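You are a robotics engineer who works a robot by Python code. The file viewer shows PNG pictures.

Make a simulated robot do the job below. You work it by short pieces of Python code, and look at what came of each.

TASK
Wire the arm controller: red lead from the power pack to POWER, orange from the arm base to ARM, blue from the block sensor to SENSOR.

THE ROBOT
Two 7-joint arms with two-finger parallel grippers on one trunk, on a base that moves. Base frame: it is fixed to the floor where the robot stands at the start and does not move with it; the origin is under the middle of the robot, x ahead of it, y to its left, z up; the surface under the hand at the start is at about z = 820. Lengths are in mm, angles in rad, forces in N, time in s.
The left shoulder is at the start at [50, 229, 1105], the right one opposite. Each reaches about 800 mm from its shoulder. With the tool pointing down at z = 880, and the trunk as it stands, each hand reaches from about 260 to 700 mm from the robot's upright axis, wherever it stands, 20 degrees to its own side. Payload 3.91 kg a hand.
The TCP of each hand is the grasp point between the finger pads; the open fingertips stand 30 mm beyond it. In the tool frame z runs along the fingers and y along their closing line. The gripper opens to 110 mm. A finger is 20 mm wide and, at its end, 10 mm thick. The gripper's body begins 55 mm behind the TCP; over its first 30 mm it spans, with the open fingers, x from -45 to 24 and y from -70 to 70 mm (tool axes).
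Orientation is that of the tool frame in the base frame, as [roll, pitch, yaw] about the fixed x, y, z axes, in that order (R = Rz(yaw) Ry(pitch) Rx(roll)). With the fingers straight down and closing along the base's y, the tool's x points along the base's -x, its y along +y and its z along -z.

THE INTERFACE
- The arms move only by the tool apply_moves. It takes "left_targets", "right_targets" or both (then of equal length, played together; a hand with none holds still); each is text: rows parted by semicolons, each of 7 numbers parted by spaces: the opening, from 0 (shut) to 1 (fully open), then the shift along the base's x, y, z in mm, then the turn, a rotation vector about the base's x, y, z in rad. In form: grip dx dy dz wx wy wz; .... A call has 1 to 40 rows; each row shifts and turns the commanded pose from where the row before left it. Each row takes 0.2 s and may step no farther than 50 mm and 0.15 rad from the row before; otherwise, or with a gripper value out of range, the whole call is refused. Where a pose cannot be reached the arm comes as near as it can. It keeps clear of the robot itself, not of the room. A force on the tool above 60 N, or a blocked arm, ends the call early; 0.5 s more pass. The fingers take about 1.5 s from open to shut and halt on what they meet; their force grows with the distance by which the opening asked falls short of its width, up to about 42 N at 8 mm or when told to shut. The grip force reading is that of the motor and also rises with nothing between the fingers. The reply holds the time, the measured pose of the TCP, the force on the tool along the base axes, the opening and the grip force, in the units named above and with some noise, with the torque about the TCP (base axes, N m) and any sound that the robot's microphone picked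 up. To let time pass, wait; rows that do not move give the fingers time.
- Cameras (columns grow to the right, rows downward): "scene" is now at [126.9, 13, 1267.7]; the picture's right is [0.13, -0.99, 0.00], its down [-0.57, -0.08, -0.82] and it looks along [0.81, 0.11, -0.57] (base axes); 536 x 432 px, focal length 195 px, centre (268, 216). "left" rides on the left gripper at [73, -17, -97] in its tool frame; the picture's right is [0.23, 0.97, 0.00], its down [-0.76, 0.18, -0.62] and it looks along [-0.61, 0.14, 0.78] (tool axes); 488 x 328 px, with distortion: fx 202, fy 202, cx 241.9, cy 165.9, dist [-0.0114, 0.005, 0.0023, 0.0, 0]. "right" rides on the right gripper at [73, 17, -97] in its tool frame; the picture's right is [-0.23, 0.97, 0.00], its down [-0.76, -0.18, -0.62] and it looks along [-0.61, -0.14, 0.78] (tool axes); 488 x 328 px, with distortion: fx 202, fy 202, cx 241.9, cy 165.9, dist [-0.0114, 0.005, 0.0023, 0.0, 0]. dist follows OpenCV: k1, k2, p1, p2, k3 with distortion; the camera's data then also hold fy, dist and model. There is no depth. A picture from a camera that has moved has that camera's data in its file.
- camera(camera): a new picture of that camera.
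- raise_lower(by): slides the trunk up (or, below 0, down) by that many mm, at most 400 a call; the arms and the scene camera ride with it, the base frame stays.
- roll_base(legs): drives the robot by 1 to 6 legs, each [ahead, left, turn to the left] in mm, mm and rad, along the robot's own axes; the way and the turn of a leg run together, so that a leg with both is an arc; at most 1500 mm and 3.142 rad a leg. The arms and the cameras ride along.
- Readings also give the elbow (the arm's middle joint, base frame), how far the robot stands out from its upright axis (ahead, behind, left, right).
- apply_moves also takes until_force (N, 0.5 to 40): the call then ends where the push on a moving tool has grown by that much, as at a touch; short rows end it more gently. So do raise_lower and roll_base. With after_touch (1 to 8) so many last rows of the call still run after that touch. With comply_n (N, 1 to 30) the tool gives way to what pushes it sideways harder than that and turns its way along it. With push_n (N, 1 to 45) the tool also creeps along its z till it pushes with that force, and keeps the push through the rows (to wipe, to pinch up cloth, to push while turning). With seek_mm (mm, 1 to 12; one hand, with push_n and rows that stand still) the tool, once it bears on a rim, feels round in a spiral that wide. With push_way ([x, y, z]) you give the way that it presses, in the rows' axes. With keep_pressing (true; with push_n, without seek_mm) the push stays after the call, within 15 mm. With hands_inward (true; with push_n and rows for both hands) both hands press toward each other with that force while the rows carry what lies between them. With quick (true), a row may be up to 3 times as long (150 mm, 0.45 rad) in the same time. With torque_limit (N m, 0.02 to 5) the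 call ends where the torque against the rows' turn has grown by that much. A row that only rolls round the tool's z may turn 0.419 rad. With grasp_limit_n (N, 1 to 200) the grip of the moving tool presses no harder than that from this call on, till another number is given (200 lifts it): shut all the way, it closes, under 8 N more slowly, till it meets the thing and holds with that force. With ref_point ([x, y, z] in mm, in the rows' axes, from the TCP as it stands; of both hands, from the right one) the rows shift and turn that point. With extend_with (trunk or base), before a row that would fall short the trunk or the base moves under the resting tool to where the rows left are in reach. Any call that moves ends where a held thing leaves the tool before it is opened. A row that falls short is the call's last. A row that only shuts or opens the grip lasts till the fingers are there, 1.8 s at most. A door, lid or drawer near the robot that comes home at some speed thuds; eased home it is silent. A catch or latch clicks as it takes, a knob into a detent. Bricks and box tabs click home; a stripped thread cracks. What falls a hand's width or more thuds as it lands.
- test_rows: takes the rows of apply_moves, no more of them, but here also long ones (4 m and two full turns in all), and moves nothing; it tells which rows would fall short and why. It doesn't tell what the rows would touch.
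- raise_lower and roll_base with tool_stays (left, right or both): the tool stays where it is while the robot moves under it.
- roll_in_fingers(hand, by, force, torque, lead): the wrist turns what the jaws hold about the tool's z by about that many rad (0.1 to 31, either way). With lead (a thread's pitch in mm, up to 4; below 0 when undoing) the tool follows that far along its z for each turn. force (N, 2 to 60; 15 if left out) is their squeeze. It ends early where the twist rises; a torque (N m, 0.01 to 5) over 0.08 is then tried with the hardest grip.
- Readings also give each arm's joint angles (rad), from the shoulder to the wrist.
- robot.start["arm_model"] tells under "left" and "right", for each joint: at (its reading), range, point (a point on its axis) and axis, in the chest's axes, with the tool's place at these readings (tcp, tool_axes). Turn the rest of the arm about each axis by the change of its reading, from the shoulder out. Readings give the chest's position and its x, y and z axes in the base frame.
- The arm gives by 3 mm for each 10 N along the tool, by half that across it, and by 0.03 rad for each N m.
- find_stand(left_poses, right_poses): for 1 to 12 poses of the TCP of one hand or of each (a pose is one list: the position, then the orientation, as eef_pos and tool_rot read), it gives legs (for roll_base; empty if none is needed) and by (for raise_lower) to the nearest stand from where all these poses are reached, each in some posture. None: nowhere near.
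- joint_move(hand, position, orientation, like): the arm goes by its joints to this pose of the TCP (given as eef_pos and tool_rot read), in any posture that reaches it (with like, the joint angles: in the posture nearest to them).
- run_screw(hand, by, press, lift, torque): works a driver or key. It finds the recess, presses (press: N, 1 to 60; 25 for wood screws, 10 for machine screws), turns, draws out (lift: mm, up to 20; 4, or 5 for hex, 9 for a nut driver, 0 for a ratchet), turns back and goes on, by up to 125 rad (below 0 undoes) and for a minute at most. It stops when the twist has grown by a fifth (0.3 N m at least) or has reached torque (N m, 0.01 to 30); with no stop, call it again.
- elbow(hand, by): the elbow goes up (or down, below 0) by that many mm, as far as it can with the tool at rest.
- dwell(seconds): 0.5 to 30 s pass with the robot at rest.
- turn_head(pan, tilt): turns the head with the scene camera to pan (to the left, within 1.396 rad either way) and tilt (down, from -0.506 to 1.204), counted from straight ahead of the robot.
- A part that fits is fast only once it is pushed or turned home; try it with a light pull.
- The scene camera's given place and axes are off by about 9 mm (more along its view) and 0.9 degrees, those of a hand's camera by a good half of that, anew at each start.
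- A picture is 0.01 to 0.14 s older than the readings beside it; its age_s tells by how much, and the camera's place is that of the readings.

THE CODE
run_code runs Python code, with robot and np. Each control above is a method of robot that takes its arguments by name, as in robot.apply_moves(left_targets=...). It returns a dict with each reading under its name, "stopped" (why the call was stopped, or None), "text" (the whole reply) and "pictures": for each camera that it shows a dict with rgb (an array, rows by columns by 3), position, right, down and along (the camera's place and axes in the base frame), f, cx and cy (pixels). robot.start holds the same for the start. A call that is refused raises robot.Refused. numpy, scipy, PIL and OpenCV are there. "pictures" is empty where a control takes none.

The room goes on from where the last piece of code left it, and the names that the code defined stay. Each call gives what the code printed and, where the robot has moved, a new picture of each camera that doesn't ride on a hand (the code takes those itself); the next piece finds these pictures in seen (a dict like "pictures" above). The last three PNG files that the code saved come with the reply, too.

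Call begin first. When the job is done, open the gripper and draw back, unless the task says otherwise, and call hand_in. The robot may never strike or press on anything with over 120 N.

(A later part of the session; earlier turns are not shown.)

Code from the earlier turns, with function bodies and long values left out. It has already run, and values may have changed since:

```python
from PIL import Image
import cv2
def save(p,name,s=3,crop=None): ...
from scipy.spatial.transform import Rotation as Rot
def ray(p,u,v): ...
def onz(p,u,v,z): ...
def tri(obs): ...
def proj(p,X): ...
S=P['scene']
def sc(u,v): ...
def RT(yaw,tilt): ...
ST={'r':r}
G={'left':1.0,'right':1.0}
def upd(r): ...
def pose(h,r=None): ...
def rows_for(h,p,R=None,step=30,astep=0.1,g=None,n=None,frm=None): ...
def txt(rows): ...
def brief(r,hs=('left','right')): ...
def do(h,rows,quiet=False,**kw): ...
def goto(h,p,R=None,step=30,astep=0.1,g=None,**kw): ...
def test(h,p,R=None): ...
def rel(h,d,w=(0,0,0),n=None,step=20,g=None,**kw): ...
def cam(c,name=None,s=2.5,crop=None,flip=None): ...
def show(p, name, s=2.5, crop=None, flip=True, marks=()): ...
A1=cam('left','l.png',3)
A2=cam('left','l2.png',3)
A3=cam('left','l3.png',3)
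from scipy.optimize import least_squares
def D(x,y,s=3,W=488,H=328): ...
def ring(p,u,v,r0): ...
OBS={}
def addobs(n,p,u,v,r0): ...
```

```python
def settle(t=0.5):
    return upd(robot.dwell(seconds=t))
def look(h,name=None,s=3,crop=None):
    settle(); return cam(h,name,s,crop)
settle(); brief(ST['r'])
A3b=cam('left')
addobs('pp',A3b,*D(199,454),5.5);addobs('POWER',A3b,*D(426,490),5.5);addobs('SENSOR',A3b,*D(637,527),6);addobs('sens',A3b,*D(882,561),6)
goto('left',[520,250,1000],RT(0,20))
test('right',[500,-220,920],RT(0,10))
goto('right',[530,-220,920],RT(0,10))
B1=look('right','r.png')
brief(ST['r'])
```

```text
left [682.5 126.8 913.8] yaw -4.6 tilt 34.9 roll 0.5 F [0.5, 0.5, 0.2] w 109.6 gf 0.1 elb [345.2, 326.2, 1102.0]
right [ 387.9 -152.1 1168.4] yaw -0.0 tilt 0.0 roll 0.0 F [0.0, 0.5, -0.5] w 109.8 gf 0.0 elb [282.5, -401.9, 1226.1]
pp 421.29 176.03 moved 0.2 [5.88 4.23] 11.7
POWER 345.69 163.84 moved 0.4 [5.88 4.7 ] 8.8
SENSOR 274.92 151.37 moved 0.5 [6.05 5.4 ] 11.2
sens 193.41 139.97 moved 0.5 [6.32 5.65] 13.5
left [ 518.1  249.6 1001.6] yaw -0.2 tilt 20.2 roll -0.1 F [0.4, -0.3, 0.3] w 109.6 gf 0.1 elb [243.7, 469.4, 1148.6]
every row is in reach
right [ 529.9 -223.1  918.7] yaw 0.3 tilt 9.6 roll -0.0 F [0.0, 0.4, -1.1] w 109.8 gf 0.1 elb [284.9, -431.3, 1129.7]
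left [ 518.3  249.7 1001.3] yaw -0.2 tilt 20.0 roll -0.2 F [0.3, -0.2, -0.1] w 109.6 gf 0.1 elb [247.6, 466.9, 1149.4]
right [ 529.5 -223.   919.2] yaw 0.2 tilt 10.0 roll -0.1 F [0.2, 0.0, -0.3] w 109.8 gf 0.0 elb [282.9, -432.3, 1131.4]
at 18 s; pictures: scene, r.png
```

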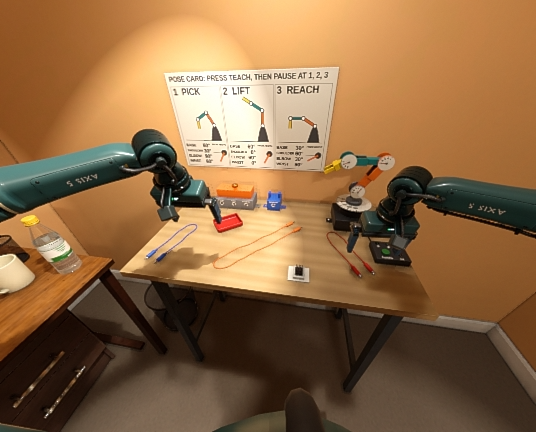

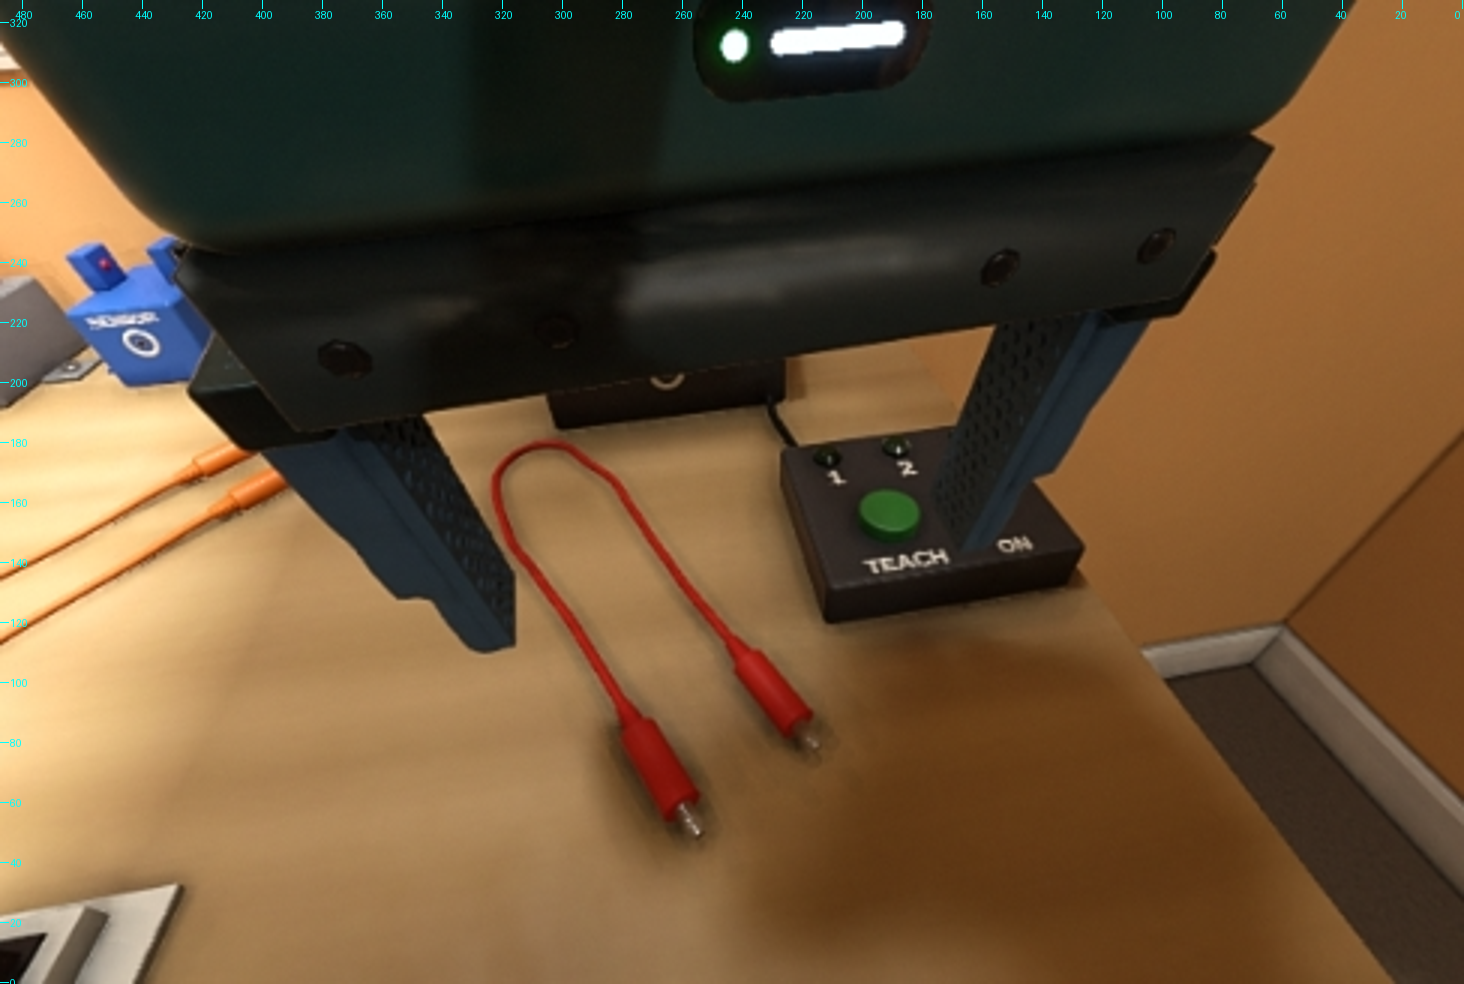

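```python
goto('right',[540,-130,900],RT(0,0),g=0.0)
rel('right',[0,0,0],n=4)
B2=look('right','r.png')
goto('right',[540,-130,862],RT(0,0))
r=rel('right',[0,0,-30],n=15,until_force=3)
r=settle(); brief(r,('right',))
rel('right',[0,0,50])
```

```text
right [ 539.3 -127.3  902.3] yaw -0.3 tilt -0.1 roll -0.0 F [-0.2, 0.7, -0.4] w 22.2 gf 0.0 elb [338.9, -347.0, 1118.0]
right [ 539.3 -127.6  902.3] yaw -0.3 tilt -0.1 roll -0.1 F [-0.8, -0.4, -0.9] w 0.1 gf 30.0 elb [335.5, -349.1, 1124.0]
right [ 539.7 -130.8  860.7] yaw -0.3 tilt -0.1 roll -0.1 F [-0.1, 0.4, 0.1] w 0.1 gf 29.5 elb [337.2, -347.6, 1099.9]
right [ 539.9 -129.8  850. ] yaw -0.3 tilt -0.1 roll -0.1 F [-1.0, -0.7, 0.9] w 0.1 gf 28.8 elb [341.4, -345.8, 1094.6]
STOPPED stopped in row 8 (right hand): the force on the tool changed by as much as was asked; the commanded pose now lies on the row's line, as far along as the tool got
right [ 541.2 -130.2  849.8] yaw -0.3 tilt -0.1 roll -0.1 F [0.2, -0.3, 0.2] w 0.1 gf 29.5 elb [338.0, -343.9, 1093.8]
right [ 541.8 -130.6  899.9] yaw -0.3 tilt -0.1 roll -0.1 F [0.3, 0.2, 0.0] w 0.1 gf 29.8 elb [338.2, -350.1, 1119.5]
at 25 s; pictures: scene, r.png
```

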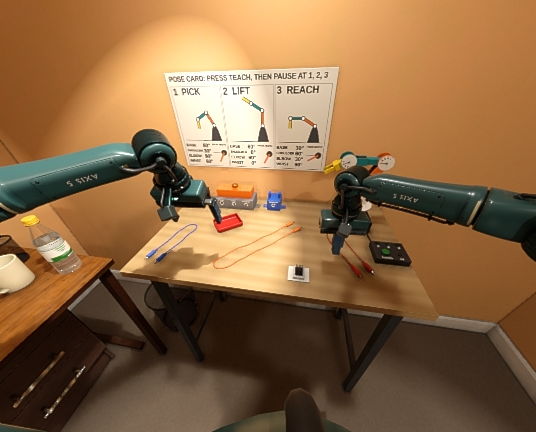

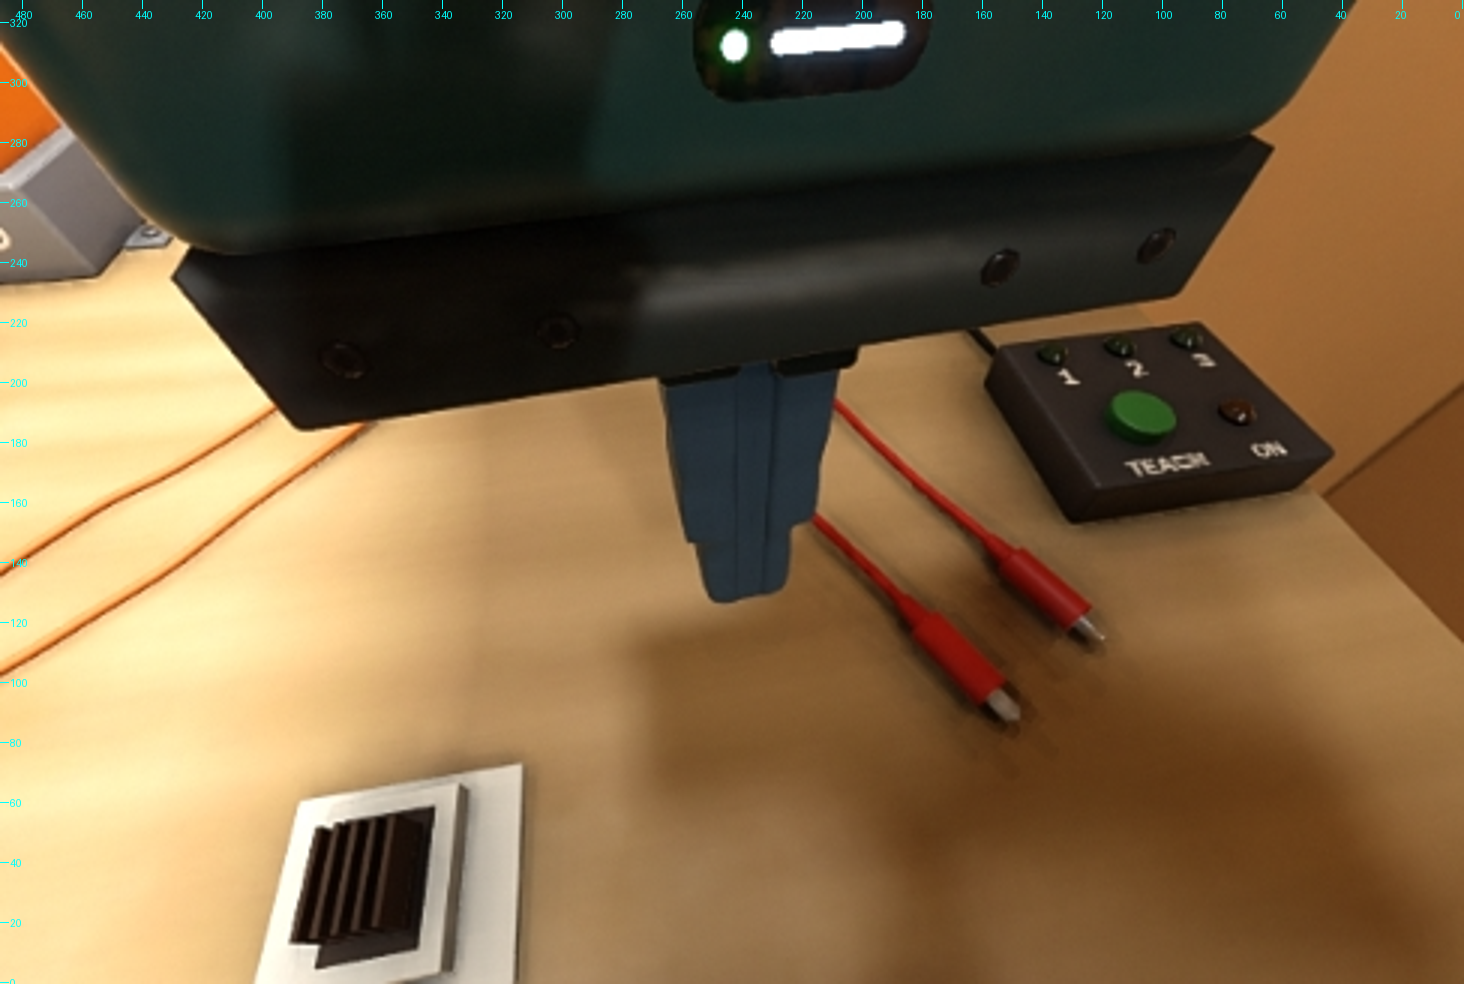

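```python
def go2(pl,Rl,pr,Rr_,step=30,astep=0.1,quiet=False,**kw):
    a=rows_for('left',pl,Rl,step,astep);b=rows_for('right',pr,Rr_,step,astep);n=max(len(a),len(b))
    a=rows_for('left',pl,Rl,n=n);b=rows_for('right',pr,Rr_,n=n)
    r=upd(robot.apply_moves(left_targets=txt(a),right_targets=txt(b),**kw))
    if not quiet or r.get('stopped'): brief(r)
    return r
G['right']=1.0
go2([430,250,1000],RT(0,20),[420,-150,1000],RT(0,20))
r=upd(robot.roll_base(legs=[[170,0,0]]));print(r['text'])
```

```text
left [ 429.7  249.6 1000.8] yaw -0.2 tilt 20.2 roll -0.2 F [1.0, -0.4, 0.4] w 109.6 gf 0.1 elb [201.7, 498.0, 1143.3]
right [ 419.6 -149.3 1002.2] yaw 0.3 tilt 20.5 roll 0.3 F [-0.4, 0.0, -0.4] w 110.3 gf 0.0 elb [269.2, -438.2, 1171.0]
t: 28.6
left_eef_pos: [599.6, 250.0, 1000.6]
left_tool_rot: [-3.136, 0.346, 3.14]
left_force: [0.3, 0.4, -1.1]
left_wrist_torque: [0.02, 0.01, 0.0]
left_grip_width: 109.6
left_grasp_force: 0.2
left_joint angles: [1.794, 1.119, -1.567, 2.155, -1.672, 1.504, -2.105]
left_elbow: [368.4, 499.3, 1140.2]
right_eef_pos: [591.1, -148.9, 1001.8]
right_tool_rot: [3.135, 0.351, -3.136]
right_force: [-0.4, 1.2, 0.5]
right_wrist_torque: [0.0, -0.03, 0.01]
right_grip_width: 110.3
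right_grasp_force: 0.0
right_joint angles: [1.848, 0.808, -1.618, 2.161, -1.669, 1.51, -1.789]
right_elbow: [441.5, -439.5, 1170.8]
trunk travel left (down, up): [-327.0, 176.0]
robot x, y, heading: [169.2, 0.4, -0.001]
stands out: [452.0, 295.0, 560.0, 499.0]
chest position: [171.1, 0.2, 1107.9]
chest axes: [[1.0, 0.0017, -0.0002], [-0.0017, 1.0, 0.0], [0.0002, 0.0, 1.0]]
head pan, tilt: [0.101, 0.599]
at 29 s; pictures: scene
```

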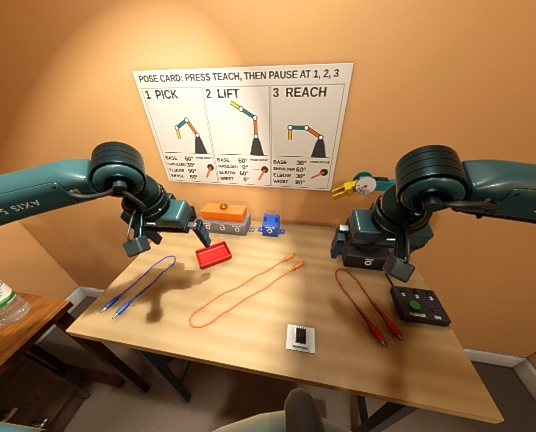

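```python
def RTr(yaw,tilt,roll):
    return Rot.from_euler('z',yaw,degrees=True).as_matrix()@Rot.from_euler('x',roll,degrees=True).as_matrix()@RT(0,tilt)
LV=[]
for p,a in [([720,240,905],(0,32,0)),([735,310,895],(-30,30,0)),([735,170,895],(30,30,0)),([740,240,970],(0,12,0)),([720,240,930],(0,35,22)),([720,240,930],(0,35,-22)),([690,250,910],(0,50,0)),([755,400,885],(5,28,0)),([740,350,890],(30,28,0)),([750,100,890],(-15,28,0))]:
    r=goto('left',p,RTr(*a),step=25,astep=0.08)
    if r['stopped']: break
    settle(0.7); LV.append(cam('left'))
def sheet(ps,name,cols=3,marks=None,s=1):
    ims=[]
    for i,p in enumerate(ps):
        a=np.asarray(p['rgb']).astype(np.uint8).copy()
        if marks:
            for (u,v) in marks[i]: cv2.circle(a,(int(round(u)),int(round(v))),9,(0,255,0),1)
        ims.append(a[::-1,::-1])
    while len(ims)%cols: ims.append(np.zeros_like(ims[0]))
    im=Image.fromarray(np.vstack([np.hstack(ims[i:i+cols]) for i in range(0,len(ims),cols)]))
    im.resize((int(im.width*s),int(im.height*s))).save(name)
X={'pp':np.array([836,414,842.]),'POWER':np.array([835,290.5,842.6]),'ARM':np.array([832,235.5,843]),'SENSOR':np.array([829,180.7,843]),'sens':np.array([834,63.8,842])}
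sheet(LV,'sh.png',marks=[[proj(p,x) for x in X.values()] for p in LV])
```

```text
left [722.6 241.1 907.3] yaw -0.1 tilt 32.0 roll -0.2 F [0.3, -0.1, 0.5] w 109.6 gf 0.1 elb [422.1, 463.3, 1101.1]
left [732.5 303.8 893.3] yaw -27.4 tilt 30.3 roll 0.1 F [0.2, -0.8, -0.9] w 109.6 gf 0.1 elb [390.1, 486.9, 1127.2]
>> left hand out of reach, approached as far as the arm can: row 7 (row 7: joint 7 at its end (1 is at the shoulder); short by 6.0 mm and 0.052 rad)
left [733.6 170.3 896.6] yaw 30.2 tilt 30.3 roll 0.1 F [0.6, 0.6, -0.5] w 109.6 gf 0.1 elb [499.5, 368.6, 1140.6]
left [740.2 237.6 971.8] yaw -0.1 tilt 11.7 roll 0.3 F [0.2, 0.4, -0.3] w 109.6 gf 0.0 elb [460.6, 417.3, 1158.5]
left [720.1 240.4 930.5] yaw -0.1 tilt 37.3 roll 21.9 F [-0.4, -0.6, -0.2] w 109.6 gf 0.0 elb [453.2, 425.7, 1160.3]
left [720.1 242.1 927.6] yaw 0.0 tilt 37.0 roll -21.8 F [-0.6, 0.0, 0.4] w 109.6 gf 0.0 elb [384.9, 492.2, 1117.4]
left [688.3 247.8 910.9] yaw 0.0 tilt 49.8 roll -0.0 F [0.0, -0.6, 0.3] w 109.6 gf 0.2 elb [380.7, 494.5, 1107.5]
left [754.  402.1 886.8] yaw 4.8 tilt 28.1 roll -0.5 F [-0.5, 0.7, -0.3] w 109.6 gf 0.1 elb [387.6, 491.3, 1123.4]
left [741.  349.2 888.2] yaw 30.1 tilt 28.3 roll -0.0 F [0.4, -0.1, -0.2] w 109.6 gf 0.0 elb [422.1, 466.4, 1132.5]
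left [750.3  97.5 889.7] yaw -15.1 tilt 27.9 roll 0.3 F [-0.5, 0.2, 0.5] w 109.6 gf 0.2 elb [497.6, 363.2, 1128.0]
at 57 s; pictures: scene, sh.png
```

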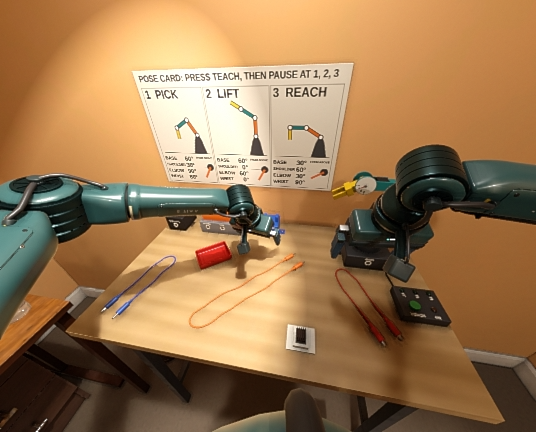

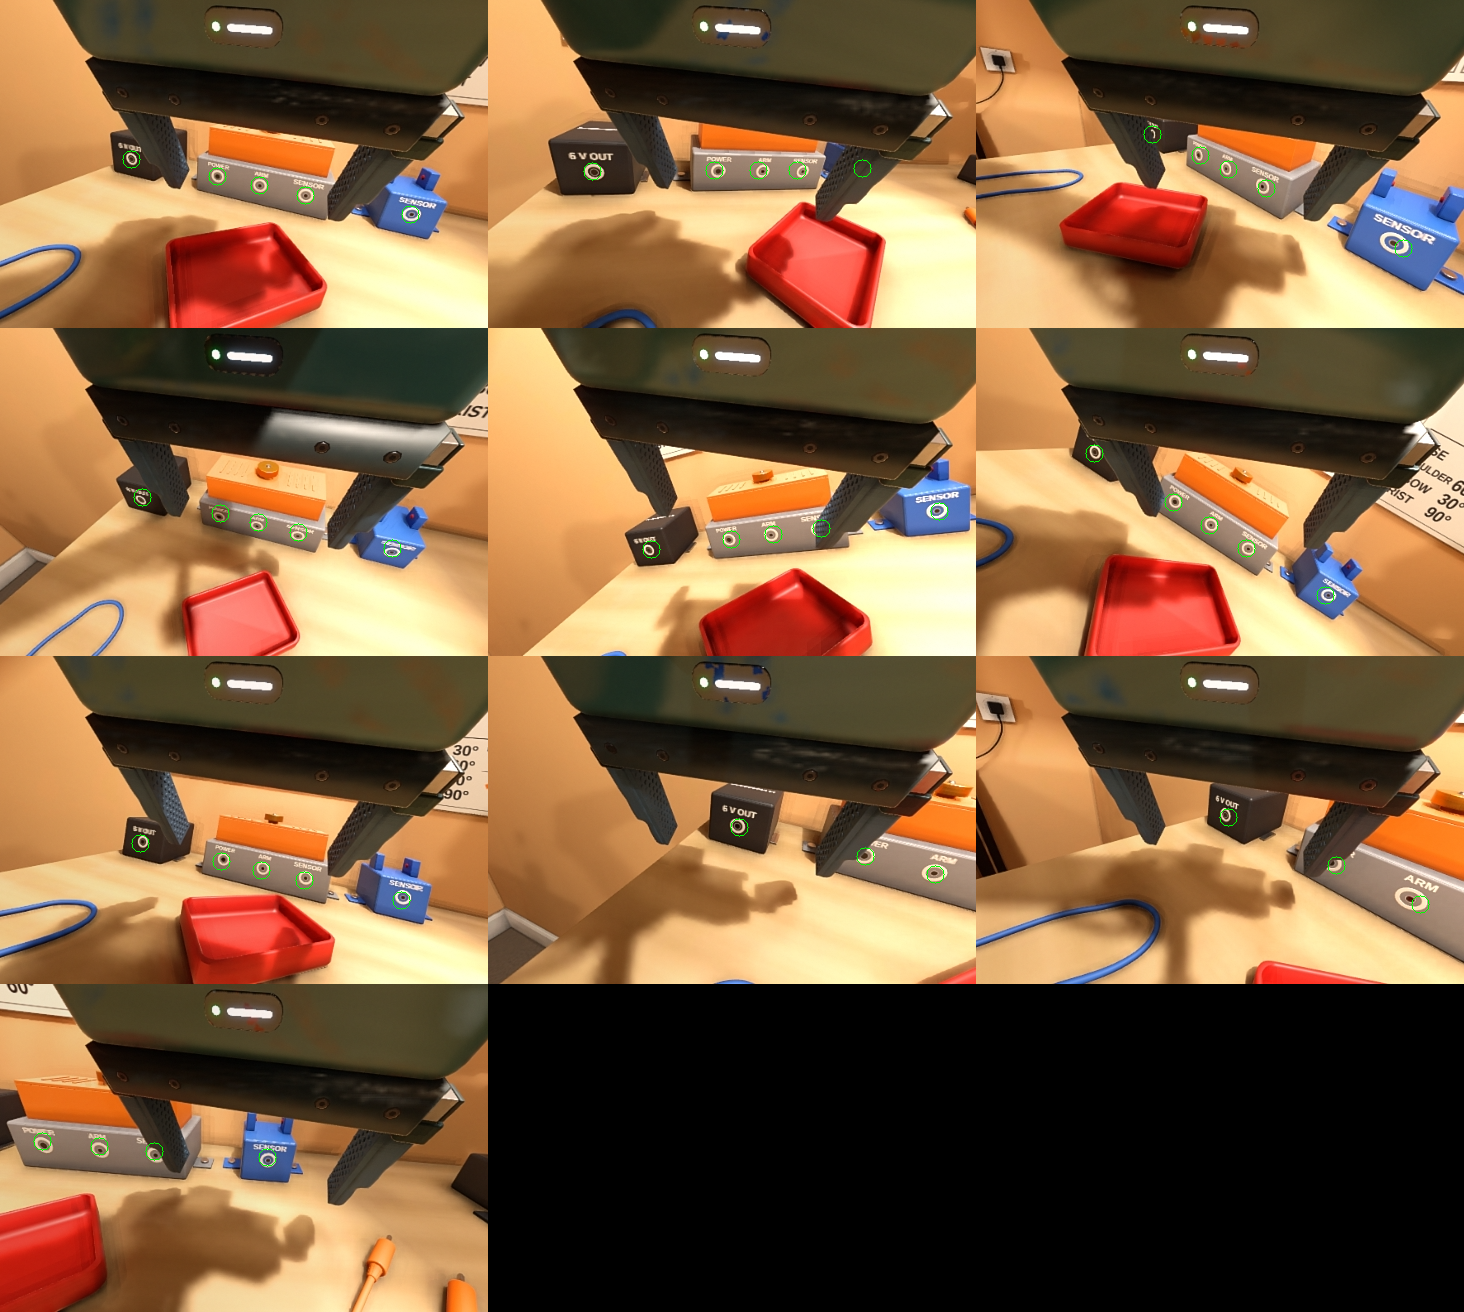

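```python
def ring2(p,Xs,search=12,rad=8.0,uv=None):
    a=np.asarray(p['rgb']).astype(float)[:,:,:2].mean(2); H,W=a.shape
    c=proj(p,Xs); J=np.stack([proj(p,Xs+[0,rad,0])-proj(p,Xs-[0,rad,0]),proj(p,Xs+[0,0,rad])-proj(p,Xs-[0,0,rad])],1)/2
    w_,V_=np.linalg.eigh(J@J.T); A=V_@np.diag(w_**-0.5)@V_.T; r0=np.sqrt(np.sqrt(w_.prod()))
    if uv is not None: c=np.array(uv,float)
    k=int(np.ceil(np.sqrt(w_.max())*1.25)); yy,xx=np.mgrid[-k:k+1,-k:k+1]
    r=np.hypot(A[0,0]*xx+A[0,1]*yy,A[1,0]*xx+A[1,1]*yy)
    T=((r>0.64)&(r<1.0)).astype(np.float32); M=(r<1.25)
    T=cv2.GaussianBlur(T,(3,3),0.7); t=T[M]-T[M].mean(); t/=np.linalg.norm(t)
    best=(-2,0,0)
    for dv in range(-search,search+1):
        for du in range(-search,search+1):
            u=int(round(c[0]))+du;v=int(round(c[1]))+dv
            if u-k<0 or v-k<0 or u+k>=W or v+k>=H: continue
            I=a[v-k:v+k+1,u-k:u+k+1][M]; I=I-I.mean(); s=I@t/(np.linalg.norm(I)+1e-6)
            if s>best[0]: best=(s,u,v)
    if best[0]<0.5: return None
    par=np.array([best[1],best[2],A[0,0],A[0,1],A[1,1]],float)
    yy,xx=np.mgrid[0:H,0:W]
    def rr(q,x,y):
        dx=x-q[0];dy=y-q[1]
        return np.hypot(q[2]*dx+q[3]*dy,q[3]*dx+q[4]*dy)
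    for it in range(2):
        R_=rr(par,xx,yy); m=(R_<1.25)&(R_>0.45); x=xx[m];y=yy[m];I=a[m]
        def res(q):
            r=rr(q,x,y); w=0.4/r0
            sg=lambda t:1/(1+np.exp(-np.clip(t/w,-40,40)))
            B=np.stack([np.ones_like(r),sg(r-0.66),sg(r-1.0)],1)
            return B@np.linalg.lstsq(B,I,rcond=None)[0]-I
        o=least_squares(res,par,x_scale=[1,1,.02,.02,.02]);par=o.x
    ax=1/np.linalg.eigvalsh([[par[2],par[3]],[par[3],par[4]]])
    return par[0],par[1],best[0],np.sqrt(np.prod(ax))/r0*rad
vis={0:'pp POWER ARM SENSOR sens',1:'pp POWER ARM SENSOR',2:'POWER ARM SENSOR sens',3:'pp POWER ARM SENSOR sens',4:'pp POWER ARM sens',5:'pp POWER ARM SENSOR sens',6:'pp POWER ARM SENSOR sens',7:'pp ARM',8:'pp ARM',9:'POWER ARM sens'}
OB=[]
for i,ns in vis.items():
    for n in ns.split():
        o=ring2(LV[i],X[n]); print(i,n,None if o is None else np.array(o))
        if o: OB.append(('left',LV[i],n,o[0],o[1]))
CAL={'left':np.zeros(6),'right':np.zeros(6)}
def cor(p,h,c=None):
    c=CAL[h] if c is None else c
    q=dict(p); R=p['R']; dR=R@Rot.from_rotvec(c[3:]).as_matrix()@R.T
    q['position']=p['position']+R@c[:3]
    for k in ['right','down','along']: q[k]=dR@p[k]
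    return q
def BA(OB,hands):
    names=sorted({o[2] for o in OB})
    def unpack(x):
        return {h:x[6*i:6*i+6] for i,h in enumerate(hands)},{n:x[6*len(hands)+3*i:6*len(hands)+3*i+3] for i,n in enumerate(names)}
    def res(x):
        C,Y=unpack(x); e=[]
        for h,p,n,u,v in OB: e+=list((proj(cor(p,h,C.get(h,CAL[h])),Y[n])-[u,v])/0.4)
        for h in hands: e+=list(C[h][:3]/4)+list(C[h][3:]/0.008)
        return np.array(e)
    o=least_squares(res,np.concatenate([CAL[h] for h in hands]+[X[n] for n in names]),loss='soft_l1',x_scale='jac')
    C,Y=unpack(o.x); sd=np.sqrt(np.diag(np.linalg.inv(o.jac.T@o.jac))); Cs,Ys=unpack(sd)
    for h in hands: print(h,C[h][:3],np.degrees(C[h][3:]),'sd',Cs[h][:3],np.degrees(Cs[h][3:]))
    for n in names: print(n,Y[n],Ys[n])
    e=o.fun[:2*len(OB)].reshape(-1,2)*0.4; print('rms px',np.sqrt((e**2).mean()))
    return C,Y,e
C,Y,e=BA(OB,['left']); print(e.T)
```

```text
0 pp [355.83 168.6    0.85   8.33]
0 POWER [269.68 151.29   0.73   8.38]
0 ARM [227.54 142.07   0.75   8.49]
0 SENSOR [181.56 132.06   0.72   8.58]
0 sens [ 75.77 113.34   0.6    8.85]
1 pp [381.11 155.52   0.79   8.51]
1 POWER [257.27 156.64   0.73   8.6 ]
1 ARM [212.68 156.39   0.65   8.65]
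1 SENSOR [172.67 156.18   0.68   8.72]
2 POWER [264.82 172.58   0.8    8.01]
2 ARM [237.16 159.03   0.86   8.08]
2 SENSOR [200.85 141.3    0.85   8.14]
2 sens [69.27 84.43  0.85  8.33]
3 pp [346.54 155.62   0.76   8.19]
3 POWER [268.21 138.85   0.79   8.23]
3 ARM [230.32 129.61   0.63   8.4 ]
3 SENSOR [189.56 119.67   0.7    8.48]
3 sens [ 95.53 103.27   0.64   8.78]
4 pp [326.57 105.48   0.74   8.32]
4 POWER [246.43 115.96   0.78   8.34]
4 ARM [204.5  120.76   0.75   8.44]
4 sens [ 38.6  144.77   0.64   8.81]
5 pp [368.28 203.37   0.81   8.37]
5 POWER [288.3  153.89   0.73   8.48]
5 ARM [252.31 130.7    0.7    8.49]
5 SENSOR [214.98 106.75   0.76   8.59]
5 sens [134.89  60.28   0.7    8.89]
6 pp [344.58 141.72   0.82   8.31]
6 POWER [263.83 124.22   0.83   8.32]
6 ARM [224.55 115.28   0.72   8.38]
6 SENSOR [181.74 105.69   0.76   8.5 ]
6 sens [84.41 86.26  0.73  8.71]
7 pp [237.93 157.61   0.85   8.42]
7 ARM [ 40.94 110.63   0.66   8.74]
8 pp [237.95 168.64   0.89   8.12]
8 ARM [52.43 84.59  0.81  8.29]
9 POWER [443.71 166.41   0.81   8.24]
9 ARM [387.23 161.39   0.83   8.32]
9 sens [219.45 151.35   0.71   8.69]
left [ 5.39  3.25 -8.69] [-0.42 -0.23  0.43] sd [0.83 0.79 0.69] [0.14 0.15 0.11]
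ARM [823.14 239.48 848.19] [0.6  0.45 0.67]
POWER [826.33 294.12 848.62] [0.75 0.62 0.77]
SENSOR [819.17 184.12 848.67] [0.75 0.55 0.77]
pp [828.47 418.96 849.31] [1.12 0.91 0.96]
sens [821.61  69.33 848.28] [0.8  0.53 0.72]
rms px 0.47018597238227194
[[ 0.14 -0.05  0.22 -0.15  0.61  0.52  0.65  1.18  0.77  0.66  0.61  0.27  0.15 -0.18 -0.55 -0.36 -0.77 -0.26 -0.82 -1.16 -0.98 -0.45 -0.42 -0.51 -0.23 -0.65
  -0.04  1.24  0.83  0.86  0.33  0.37 -0.92 -0.14  0.16 -0.1   0.07 -0.07 -0.18]
 [-0.2  -0.24 -0.26  0.04  0.15 -0.53 -0.59 -0.74 -0.44  0.02 -0.14 -0.07 -0.43  0.03  0.06  0.03 -0.08 -0.22  0.1   0.11 -0.09 -0.09 -0.18 -0.2  -0.1  -0.01
   0.19  0.72  0.3   0.12  0.31  0.13  0.05  0.06  0.31  0.26  0.47  0.4   0.74]]
at 57 s; pictures: none, as the robot has not moved
```

```python
CAL['left']=C['left']; X.update(Y)
def tp(p,q): return p['tcp']+p['R']@np.array(q,float)
p=LV[9]
cs=[(x,y,30) for x in(10,-10) for y in (54.8,-54.8)]
for q in cs: print(q,proj(p,tp(p,q)),proj(cor(p,'left'),tp(p,q)))
p=LV[7]
show(p,'a.png',10,(285,125,345,175),marks=[proj(cor(p,'left'),tp(p,q)) for q in cs])
p=LV[9]
show(p,'b.png',10,(120,95,180,145),marks=[proj(cor(p,'left'),tp(p,q)) for q in cs])
```

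```text
(10, 54.8, 30) [317.74 140.69] [307.2  137.99]
(10, -54.8, 30) [162.98 108.28] [161.37 109.07]
(-10, 54.8, 30) [306.28 161.86] [297.28 158.14]
(-10, -54.8, 30) [163.25 134.44] [161.99 133.54]
at 57 s; pictures: a.png, b.png
```

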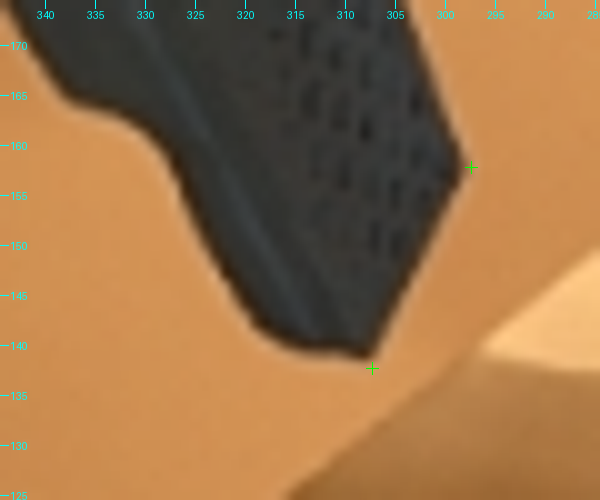

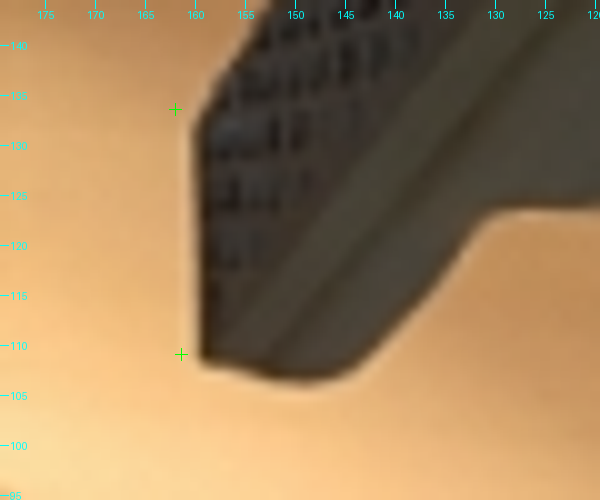

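```python
goto('left',[640,380,1000],RT(0,20))
for n,a,b in [('toy tip',(332,168),(333,191))]:
    print(n,tri([(S,*a),(seen['scene'],*b)]))
RV=[]
goto('right',[640,0,960],RT(0,25))
for p,a in [([740,70,900],(0,30,0)),([745,110,895],(30,28,0)),([745,120,960],(5,12,0)),([720,100,930],(5,35,20)),([720,100,930],(5,35,-20)),([735,90,900],(-20,30,0)),([690,130,915],(10,50,0))]:
    r=goto('right',p,RTr(*a),step=25,astep=0.08)
    if r['stopped']: break
    settle(0.7); RV.append(cam('right'))
goto('right',[600,0,960],RT(0,25))
for p,a in [([600,-170,930],(-20,35,0)),([590,-235,920],(0,35,0)),([630,-235,890],(0,30,0)),([610,-260,930],(25,25,0))]:
    r=goto('right',p,RTr(*a),step=25,astep=0.08)
    if r['stopped']: break
    settle(0.7); RV.append(cam('right'))
X['base']=np.array([715,-238,848.])
sheet(RV,'sh.png',marks=[[proj(p,x) for x in X.values()] for p in RV])
```

```text
left [ 643.4  384.6 1001.2] yaw -0.0 tilt 19.9 roll -0.1 F [-0.3, -0.2, 0.0] w 109.6 gf 0.1 elb [316.3, 522.4, 1139.8]
toy tip (array([ 863.82, -135.16,  991.3 ]), array([0.58, 0.58]))
right [637.8  -1.2 958.2] yaw 0.1 tilt 25.0 roll -0.3 F [-0.1, -0.6, 1.0] w 110.3 gf 0.0 elb [520.5, -298.6, 1152.9]
right [742.6  70.4 902.2] yaw -0.3 tilt 30.0 roll -0.1 F [0.8, 0.4, 0.5] w 110.3 gf 0.1 elb [532.5, -202.1, 1109.0]
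right [743.6 111.4 894.3] yaw 30.2 tilt 27.8 roll 0.1 F [0.1, 0.6, 0.2] w 110.3 gf 0.1 elb [529.9, -197.9, 1097.8]
right [745.6 118.1 959.1] yaw 4.9 tilt 12.4 roll 0.4 F [0.8, 0.2, 0.4] w 110.3 gf 0.2 elb [507.9, -113.3, 1129.7]
right [720.5  99.6 930.2] yaw 4.8 tilt 36.5 roll 20.0 F [-0.1, 0.1, -0.5] w 110.3 gf 0.0 elb [532.0, -246.4, 1109.5]
right [720.1  99.  929.8] yaw 5.3 tilt 36.9 roll -20.3 F [-0.6, 0.1, 0.5] w 110.3 gf 0.1 elb [514.7, -133.2, 1144.4]
right [736.8  92.6 900.4] yaw -20.5 tilt 29.9 roll 0.1 F [0.8, -0.4, -0.5] w 110.3 gf 0.1 elb [521.7, -142.3, 1117.1]
right [690.3 130.2 916. ] yaw 10.4 tilt 49.9 roll 0.0 F [0.4, 0.0, -0.1] w 110.3 gf 0.1 elb [524.7, -179.9, 1142.3]
right [598.3  -2.5 960.8] yaw -0.1 tilt 25.0 roll 0.2 F [-0.4, -0.1, 0.6] w 110.3 gf 0.0 elb [512.9, -298.4, 1186.3]
right [ 601.4 -168.1  928.1] yaw -19.9 tilt 34.7 roll -0.3 F [0.1, -0.1, -1.1] w 110.3 gf 0.0 elb [464.3, -415.6, 1165.6]
right [ 589.2 -234.6  921.3] yaw 0.1 tilt 35.3 roll -0.0 F [-0.8, 0.3, -0.7] w 110.3 gf 0.1 elb [361.9, -503.6, 1143.5]
right [ 630.5 -235.4  888.5] yaw 0.1 tilt 30.0 roll -0.1 F [0.0, -0.2, 0.4] w 110.3 gf 0.0 elb [392.9, -485.7, 1140.7]
right [ 606.6 -259.   929.4] yaw 24.7 tilt 25.2 roll 0.2 F [-0.3, -0.1, 0.7] w 110.3 gf 0.1 elb [335.6, -513.4, 1142.6]
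Traceback (most recent call last):
  File "code14", line 17, in <module>
    sheet(RV,'sh.png',marks=[[proj(p,x) for x in X.values()] for p in RV])
    ~~~~~^^^^^^^^^^^^^^^^^^^^^^^^^^^^^^^^^^^^^^^^^^^^^^^^^^^^^^^^^^^^^^^^^
  File "code11", line 14, in sheet
    for (u,v) in marks[i]: cv2.circle(a,(int(round(u)),int(round(v))),9,(0,255,0),1)
                           ~~~~~~~~~~^^^^^^^^^^^^^^^^^^^^^^^^^^^^^^^^^^^^^^^^^^^^^^^
cv2.error: OpenCV(4.12.0) :-1: error: (-5:Bad argument) in function 'circle'
> Overload resolution failed:
>  - Can't parse 'center'. Sequence item with index 0 has a wrong type
>  - Can't parse 'center'. Sequence item with index 0 has a wrong type
at 89 s; pictures: scene
```

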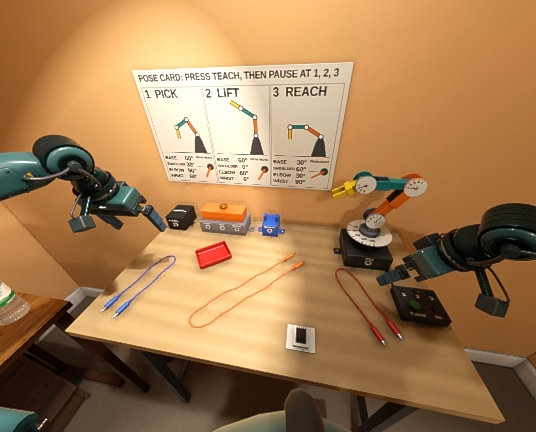

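```python
def inside(m): return [q for q in m if 0<=q[0]<488 and 0<=q[1]<328]
sheet(RV,'sh.png',marks=[inside([proj(p,x) for x in X.values()]) for p in RV])
p=RV[0]
show(p,'a.png',10,(300,100,360,150))
show(p,'b.png',10,(135,130,195,180))
```

```text
at 89 s; pictures: sh.png, a.png, b.png
```

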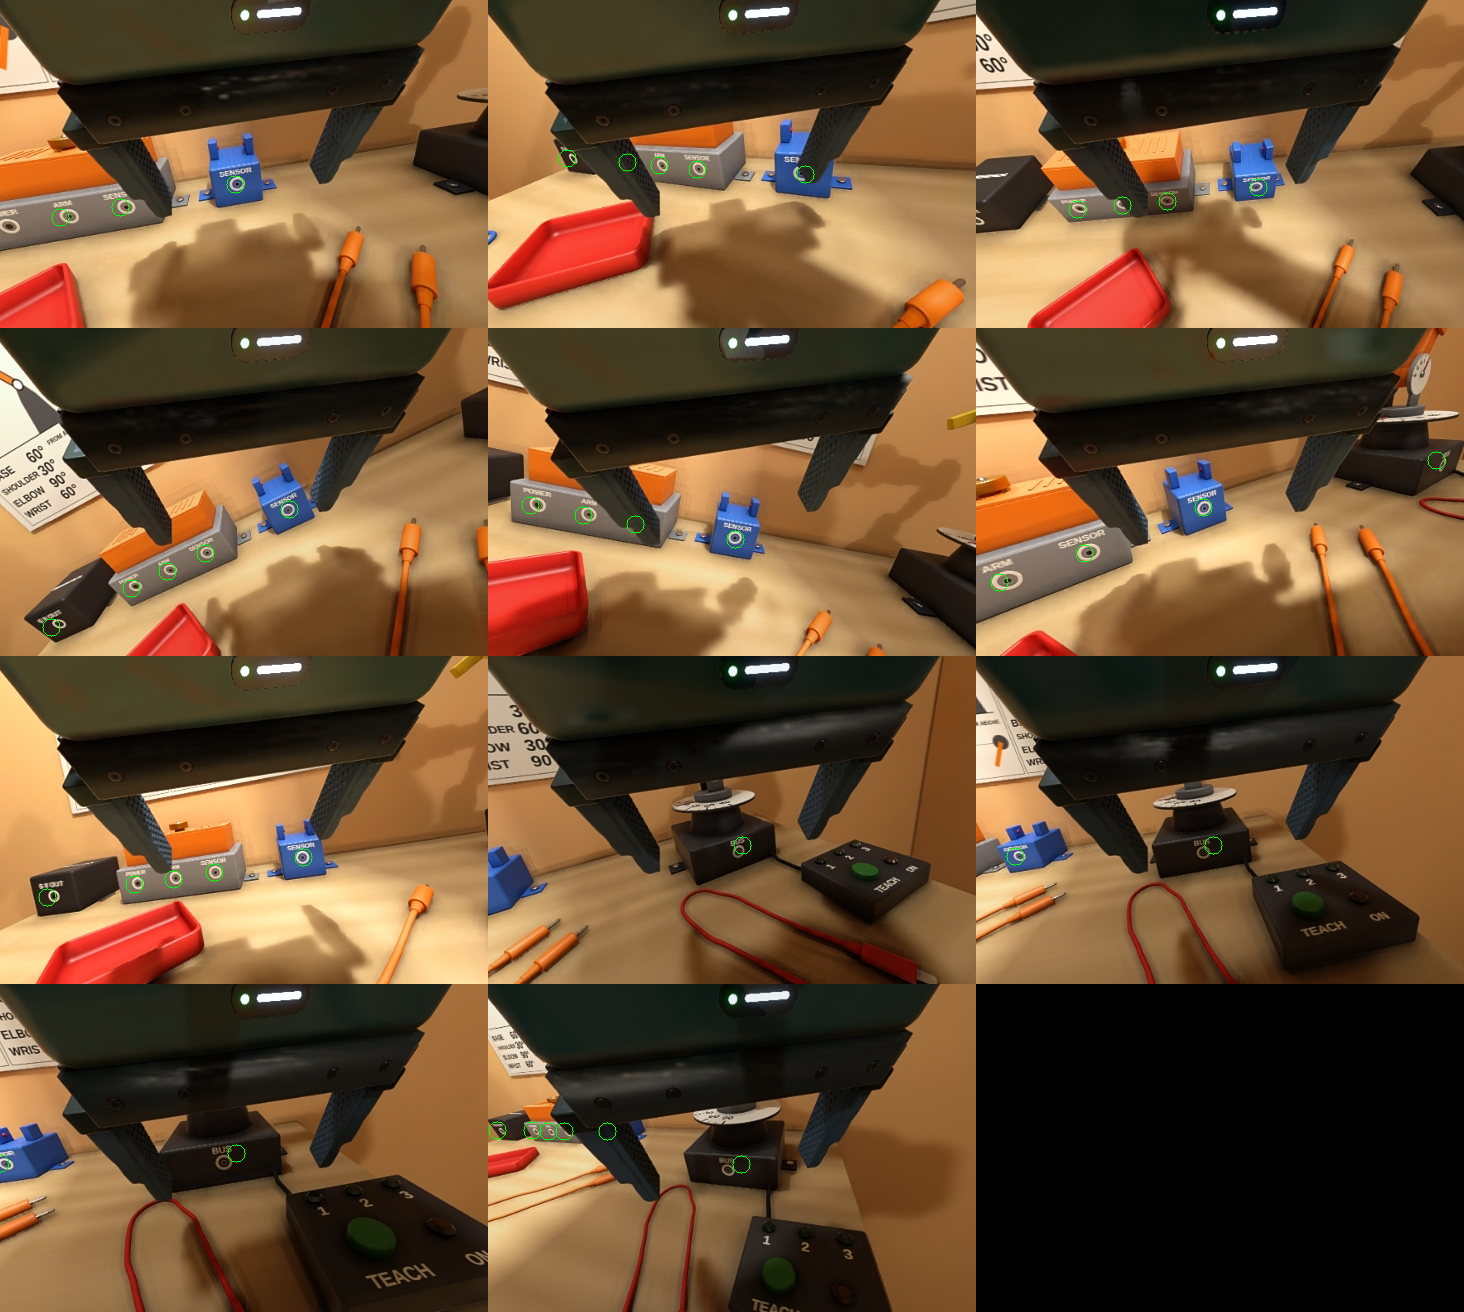

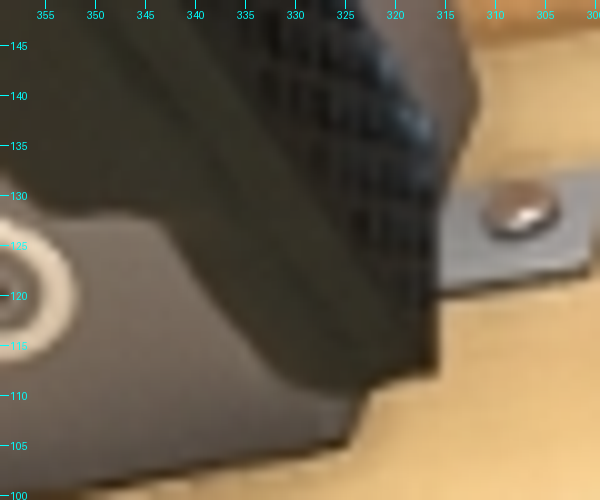

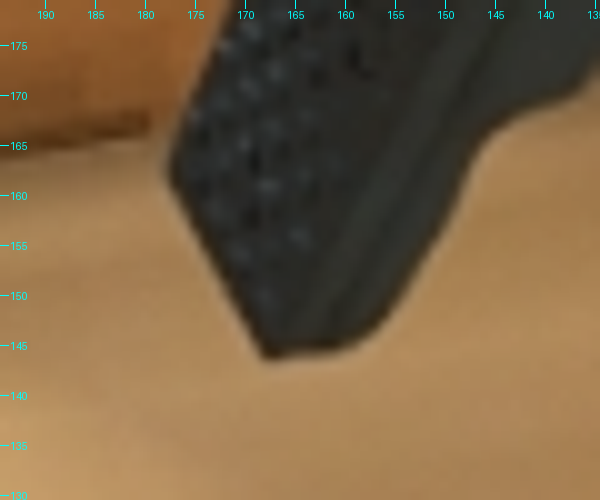

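```python
def SH(i,x,y,cols=3): return (488-(x-488*(i%cols))-0.5,328-(y-328*(i//cols))-0.5)
man={0:dict(ARM=(69,215),SENSOR=(126,207),sens=(237,184)),1:dict(ARM=(662,166),SENSOR=(699,169)),2:dict(POWER=(1079,208),sens=(1256,187)),
3:dict(pp=(59,624),POWER=(135,586),ARM=(170,570),SENSOR=(207,553),sens=(289,510)),4:dict(POWER=(537,505),ARM=(589,514),sens=(735,538)),
5:dict(ARM=(1007,580),SENSOR=(1089,552),sens=(1204,508)),6:dict(pp=(54,895),POWER=(137,883),SENSOR=(215,872),sens=(303,857)),7:dict(base=(738,852)),8:dict(base=(1203,852),sens=(1019,856)),9:dict(base=(224,1162)),10:dict(base=(728,1170))}
X['base']=np.array([705,-222,845.])
OB=[o for o in OB if o[0]=='left']
for i,d in man.items():
    for n,xy in d.items():
        o=ring2(RV[i],X[n],search=3,uv=SH(i,*xy),rad=8.4); print(i,n,None if o is None else np.array(o))
        if o: OB.append(('right',RV[i],n,o[0],o[1]))
FO={'left':[((10,54.8,30),(307.4,138.8)),((-10,54.8,30),(297.9,157.5)),((10,-54.8,30),(159.5,108.2)),((-10,-54.8,30),(160.3,132))],
    'right':[((10,55.1,30),(315.6,112)),((10,-55.1,30),(168,143.5)),((-10,-55.1,30),(177.9,162.4))]}
def BA2(OB,hands=('left','right')):
    names=sorted({o[2] for o in OB}); views=[]
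    for o in OB:
        if not any(o[1] is v for v in views): views.append(o[1])
    vi=[[k for k,v in enumerate(views) if v is o[1]][0] for o in OB]
    ref={h:[o[1] for o in OB if o[0]==h][0] for h in hands}
    nh=6*len(hands);nn=3*len(names)
    def unpack(x):
        return {h:x[6*i:6*i+6] for i,h in enumerate(hands)},{n:x[nh+3*i:nh+3*i+3] for i,n in enumerate(names)},x[nh+nn:].reshape(-1,6)
    def res(x):
        C,Y,Vn=unpack(x); e=[]; cc={}
        for (h,p,n,u,v),k in zip(OB,vi):
            if k not in cc: cc[k]=cor(p,h,C[h]+Vn[k])
            e+=list((proj(cc[k],Y[n])-[u,v])/0.25)
        for h in hands:
            q=cor(ref[h],h,C[h])
            for a,b in FO[h]: e+=list((proj(q,tp(ref[h],a))-b)/0.6)
        for h in hands: e+=list(C[h][:3]/5)+list(C[h][3:]/0.008)
        e+=list((Vn/np.array([.4,.4,.4,.002,.002,.002])).ravel())
        return np.array(e)
    o=least_squares(res,np.concatenate([CAL[h] for h in hands]+[X[n] for n in names]+[np.zeros(6*len(views))]),x_scale='jac',max_nfev=12)
    C,Y,Vn=unpack(o.x); sd=np.sqrt(np.diag(np.linalg.inv(o.jac.T@o.jac))); Cs,Ys,_=unpack(sd)
    for h in hands: print(h,C[h][:3],np.degrees(C[h][3:]),'sd',Cs[h][:3],np.degrees(Cs[h][3:]))
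    for n in names: print(n,Y[n],Ys[n])
    e=o.fun[:2*len(OB)].reshape(-1,2)*0.25; print('rms px',np.sqrt((e**2).mean()),'fing',o.fun[2*len(OB):2*len(OB)+14]*0.6,'views',Vn.std(0)*[1,1,1,1e3,1e3,1e3])
    return C,Y
C,Y=BA2(OB)
```

```text
0 ARM [418.11 111.31   0.88   7.94]
0 SENSOR [361.15 120.69   0.88   7.98]
0 sens [250.21 143.62   0.89   8.21]
1 ARM [312.97 162.09   0.92   8.04]
1 SENSOR [276.46 158.71   0.81   7.95]
2 POWER [383.75 119.17   0.88   7.94]
2 sens [207.48 140.74   0.84   8.38]
3 pp [428.26  31.62   0.83   7.82]
3 POWER [351.91  69.42   0.83   7.91]
3 ARM [317.04  85.66   0.86   7.97]
3 SENSOR [280.36 102.85   0.89   8.01]
3 sens [199.55 145.46   0.83   8.22]
4 POWER [437.75 150.85   0.88   7.92]
4 ARM [386.6  141.24   0.87   8.02]
4 sens [240.4  117.8    0.89   8.3 ]
5 ARM [456.06  75.19   0.87   7.97]
5 SENSOR [374.56 103.22   0.88   8.11]
5 sens [259.33 147.51   0.85   8.38]
6 pp [433.54  87.37   0.84   7.97]
6 POWER [349.54 100.28   0.85   8.08]
6 SENSOR [272.04 111.24   0.9    8.16]
6 sens [184.93 126.11   0.95   8.34]
7 base [236.9  132.03   0.9    8.58]
8 base [259.95 131.08   0.94   8.4 ]
8 sens [443.88 127.37   0.85   8.11]
9 base [263.55 149.2    0.88   8.46]
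10 base [247.3  141.42   0.87   8.3 ]
left [ 4.41  4.96 -6.78] [-0.43 -0.16  0.3 ] sd [0.43 0.37 0.41] [0.1  0.13 0.09]
right [ 3.67  3.17 -4.69] [-0.08  0.01 -0.04] sd [0.52 0.49 0.48] [0.12 0.16 0.1 ]
ARM [823.41 241.58 847.63] [0.48 0.28 0.37]
POWER [826.79 296.17 847.72] [0.56 0.33 0.42]
SENSOR [819.86 186.86 847.64] [0.5  0.27 0.38]
base [ 701.2  -219.83  847.19] [1.27 0.4  0.8 ]
pp [830.04 421.02 847.53] [0.81 0.55 0.55]
sens [822.34  72.11 847.59] [0.6  0.33 0.45]
rms px 0.09355381633010777 fing [-0.88 -1.31 -1.29  0.17  1.13  0.02  0.95  0.78  0.52 -0.53 -0.62 -0.55  0.45  0.8 ] views [0.21 0.31 0.3  1.63 1.11 1.29]
at 89 s; pictures: none, as the robot has not moved
```

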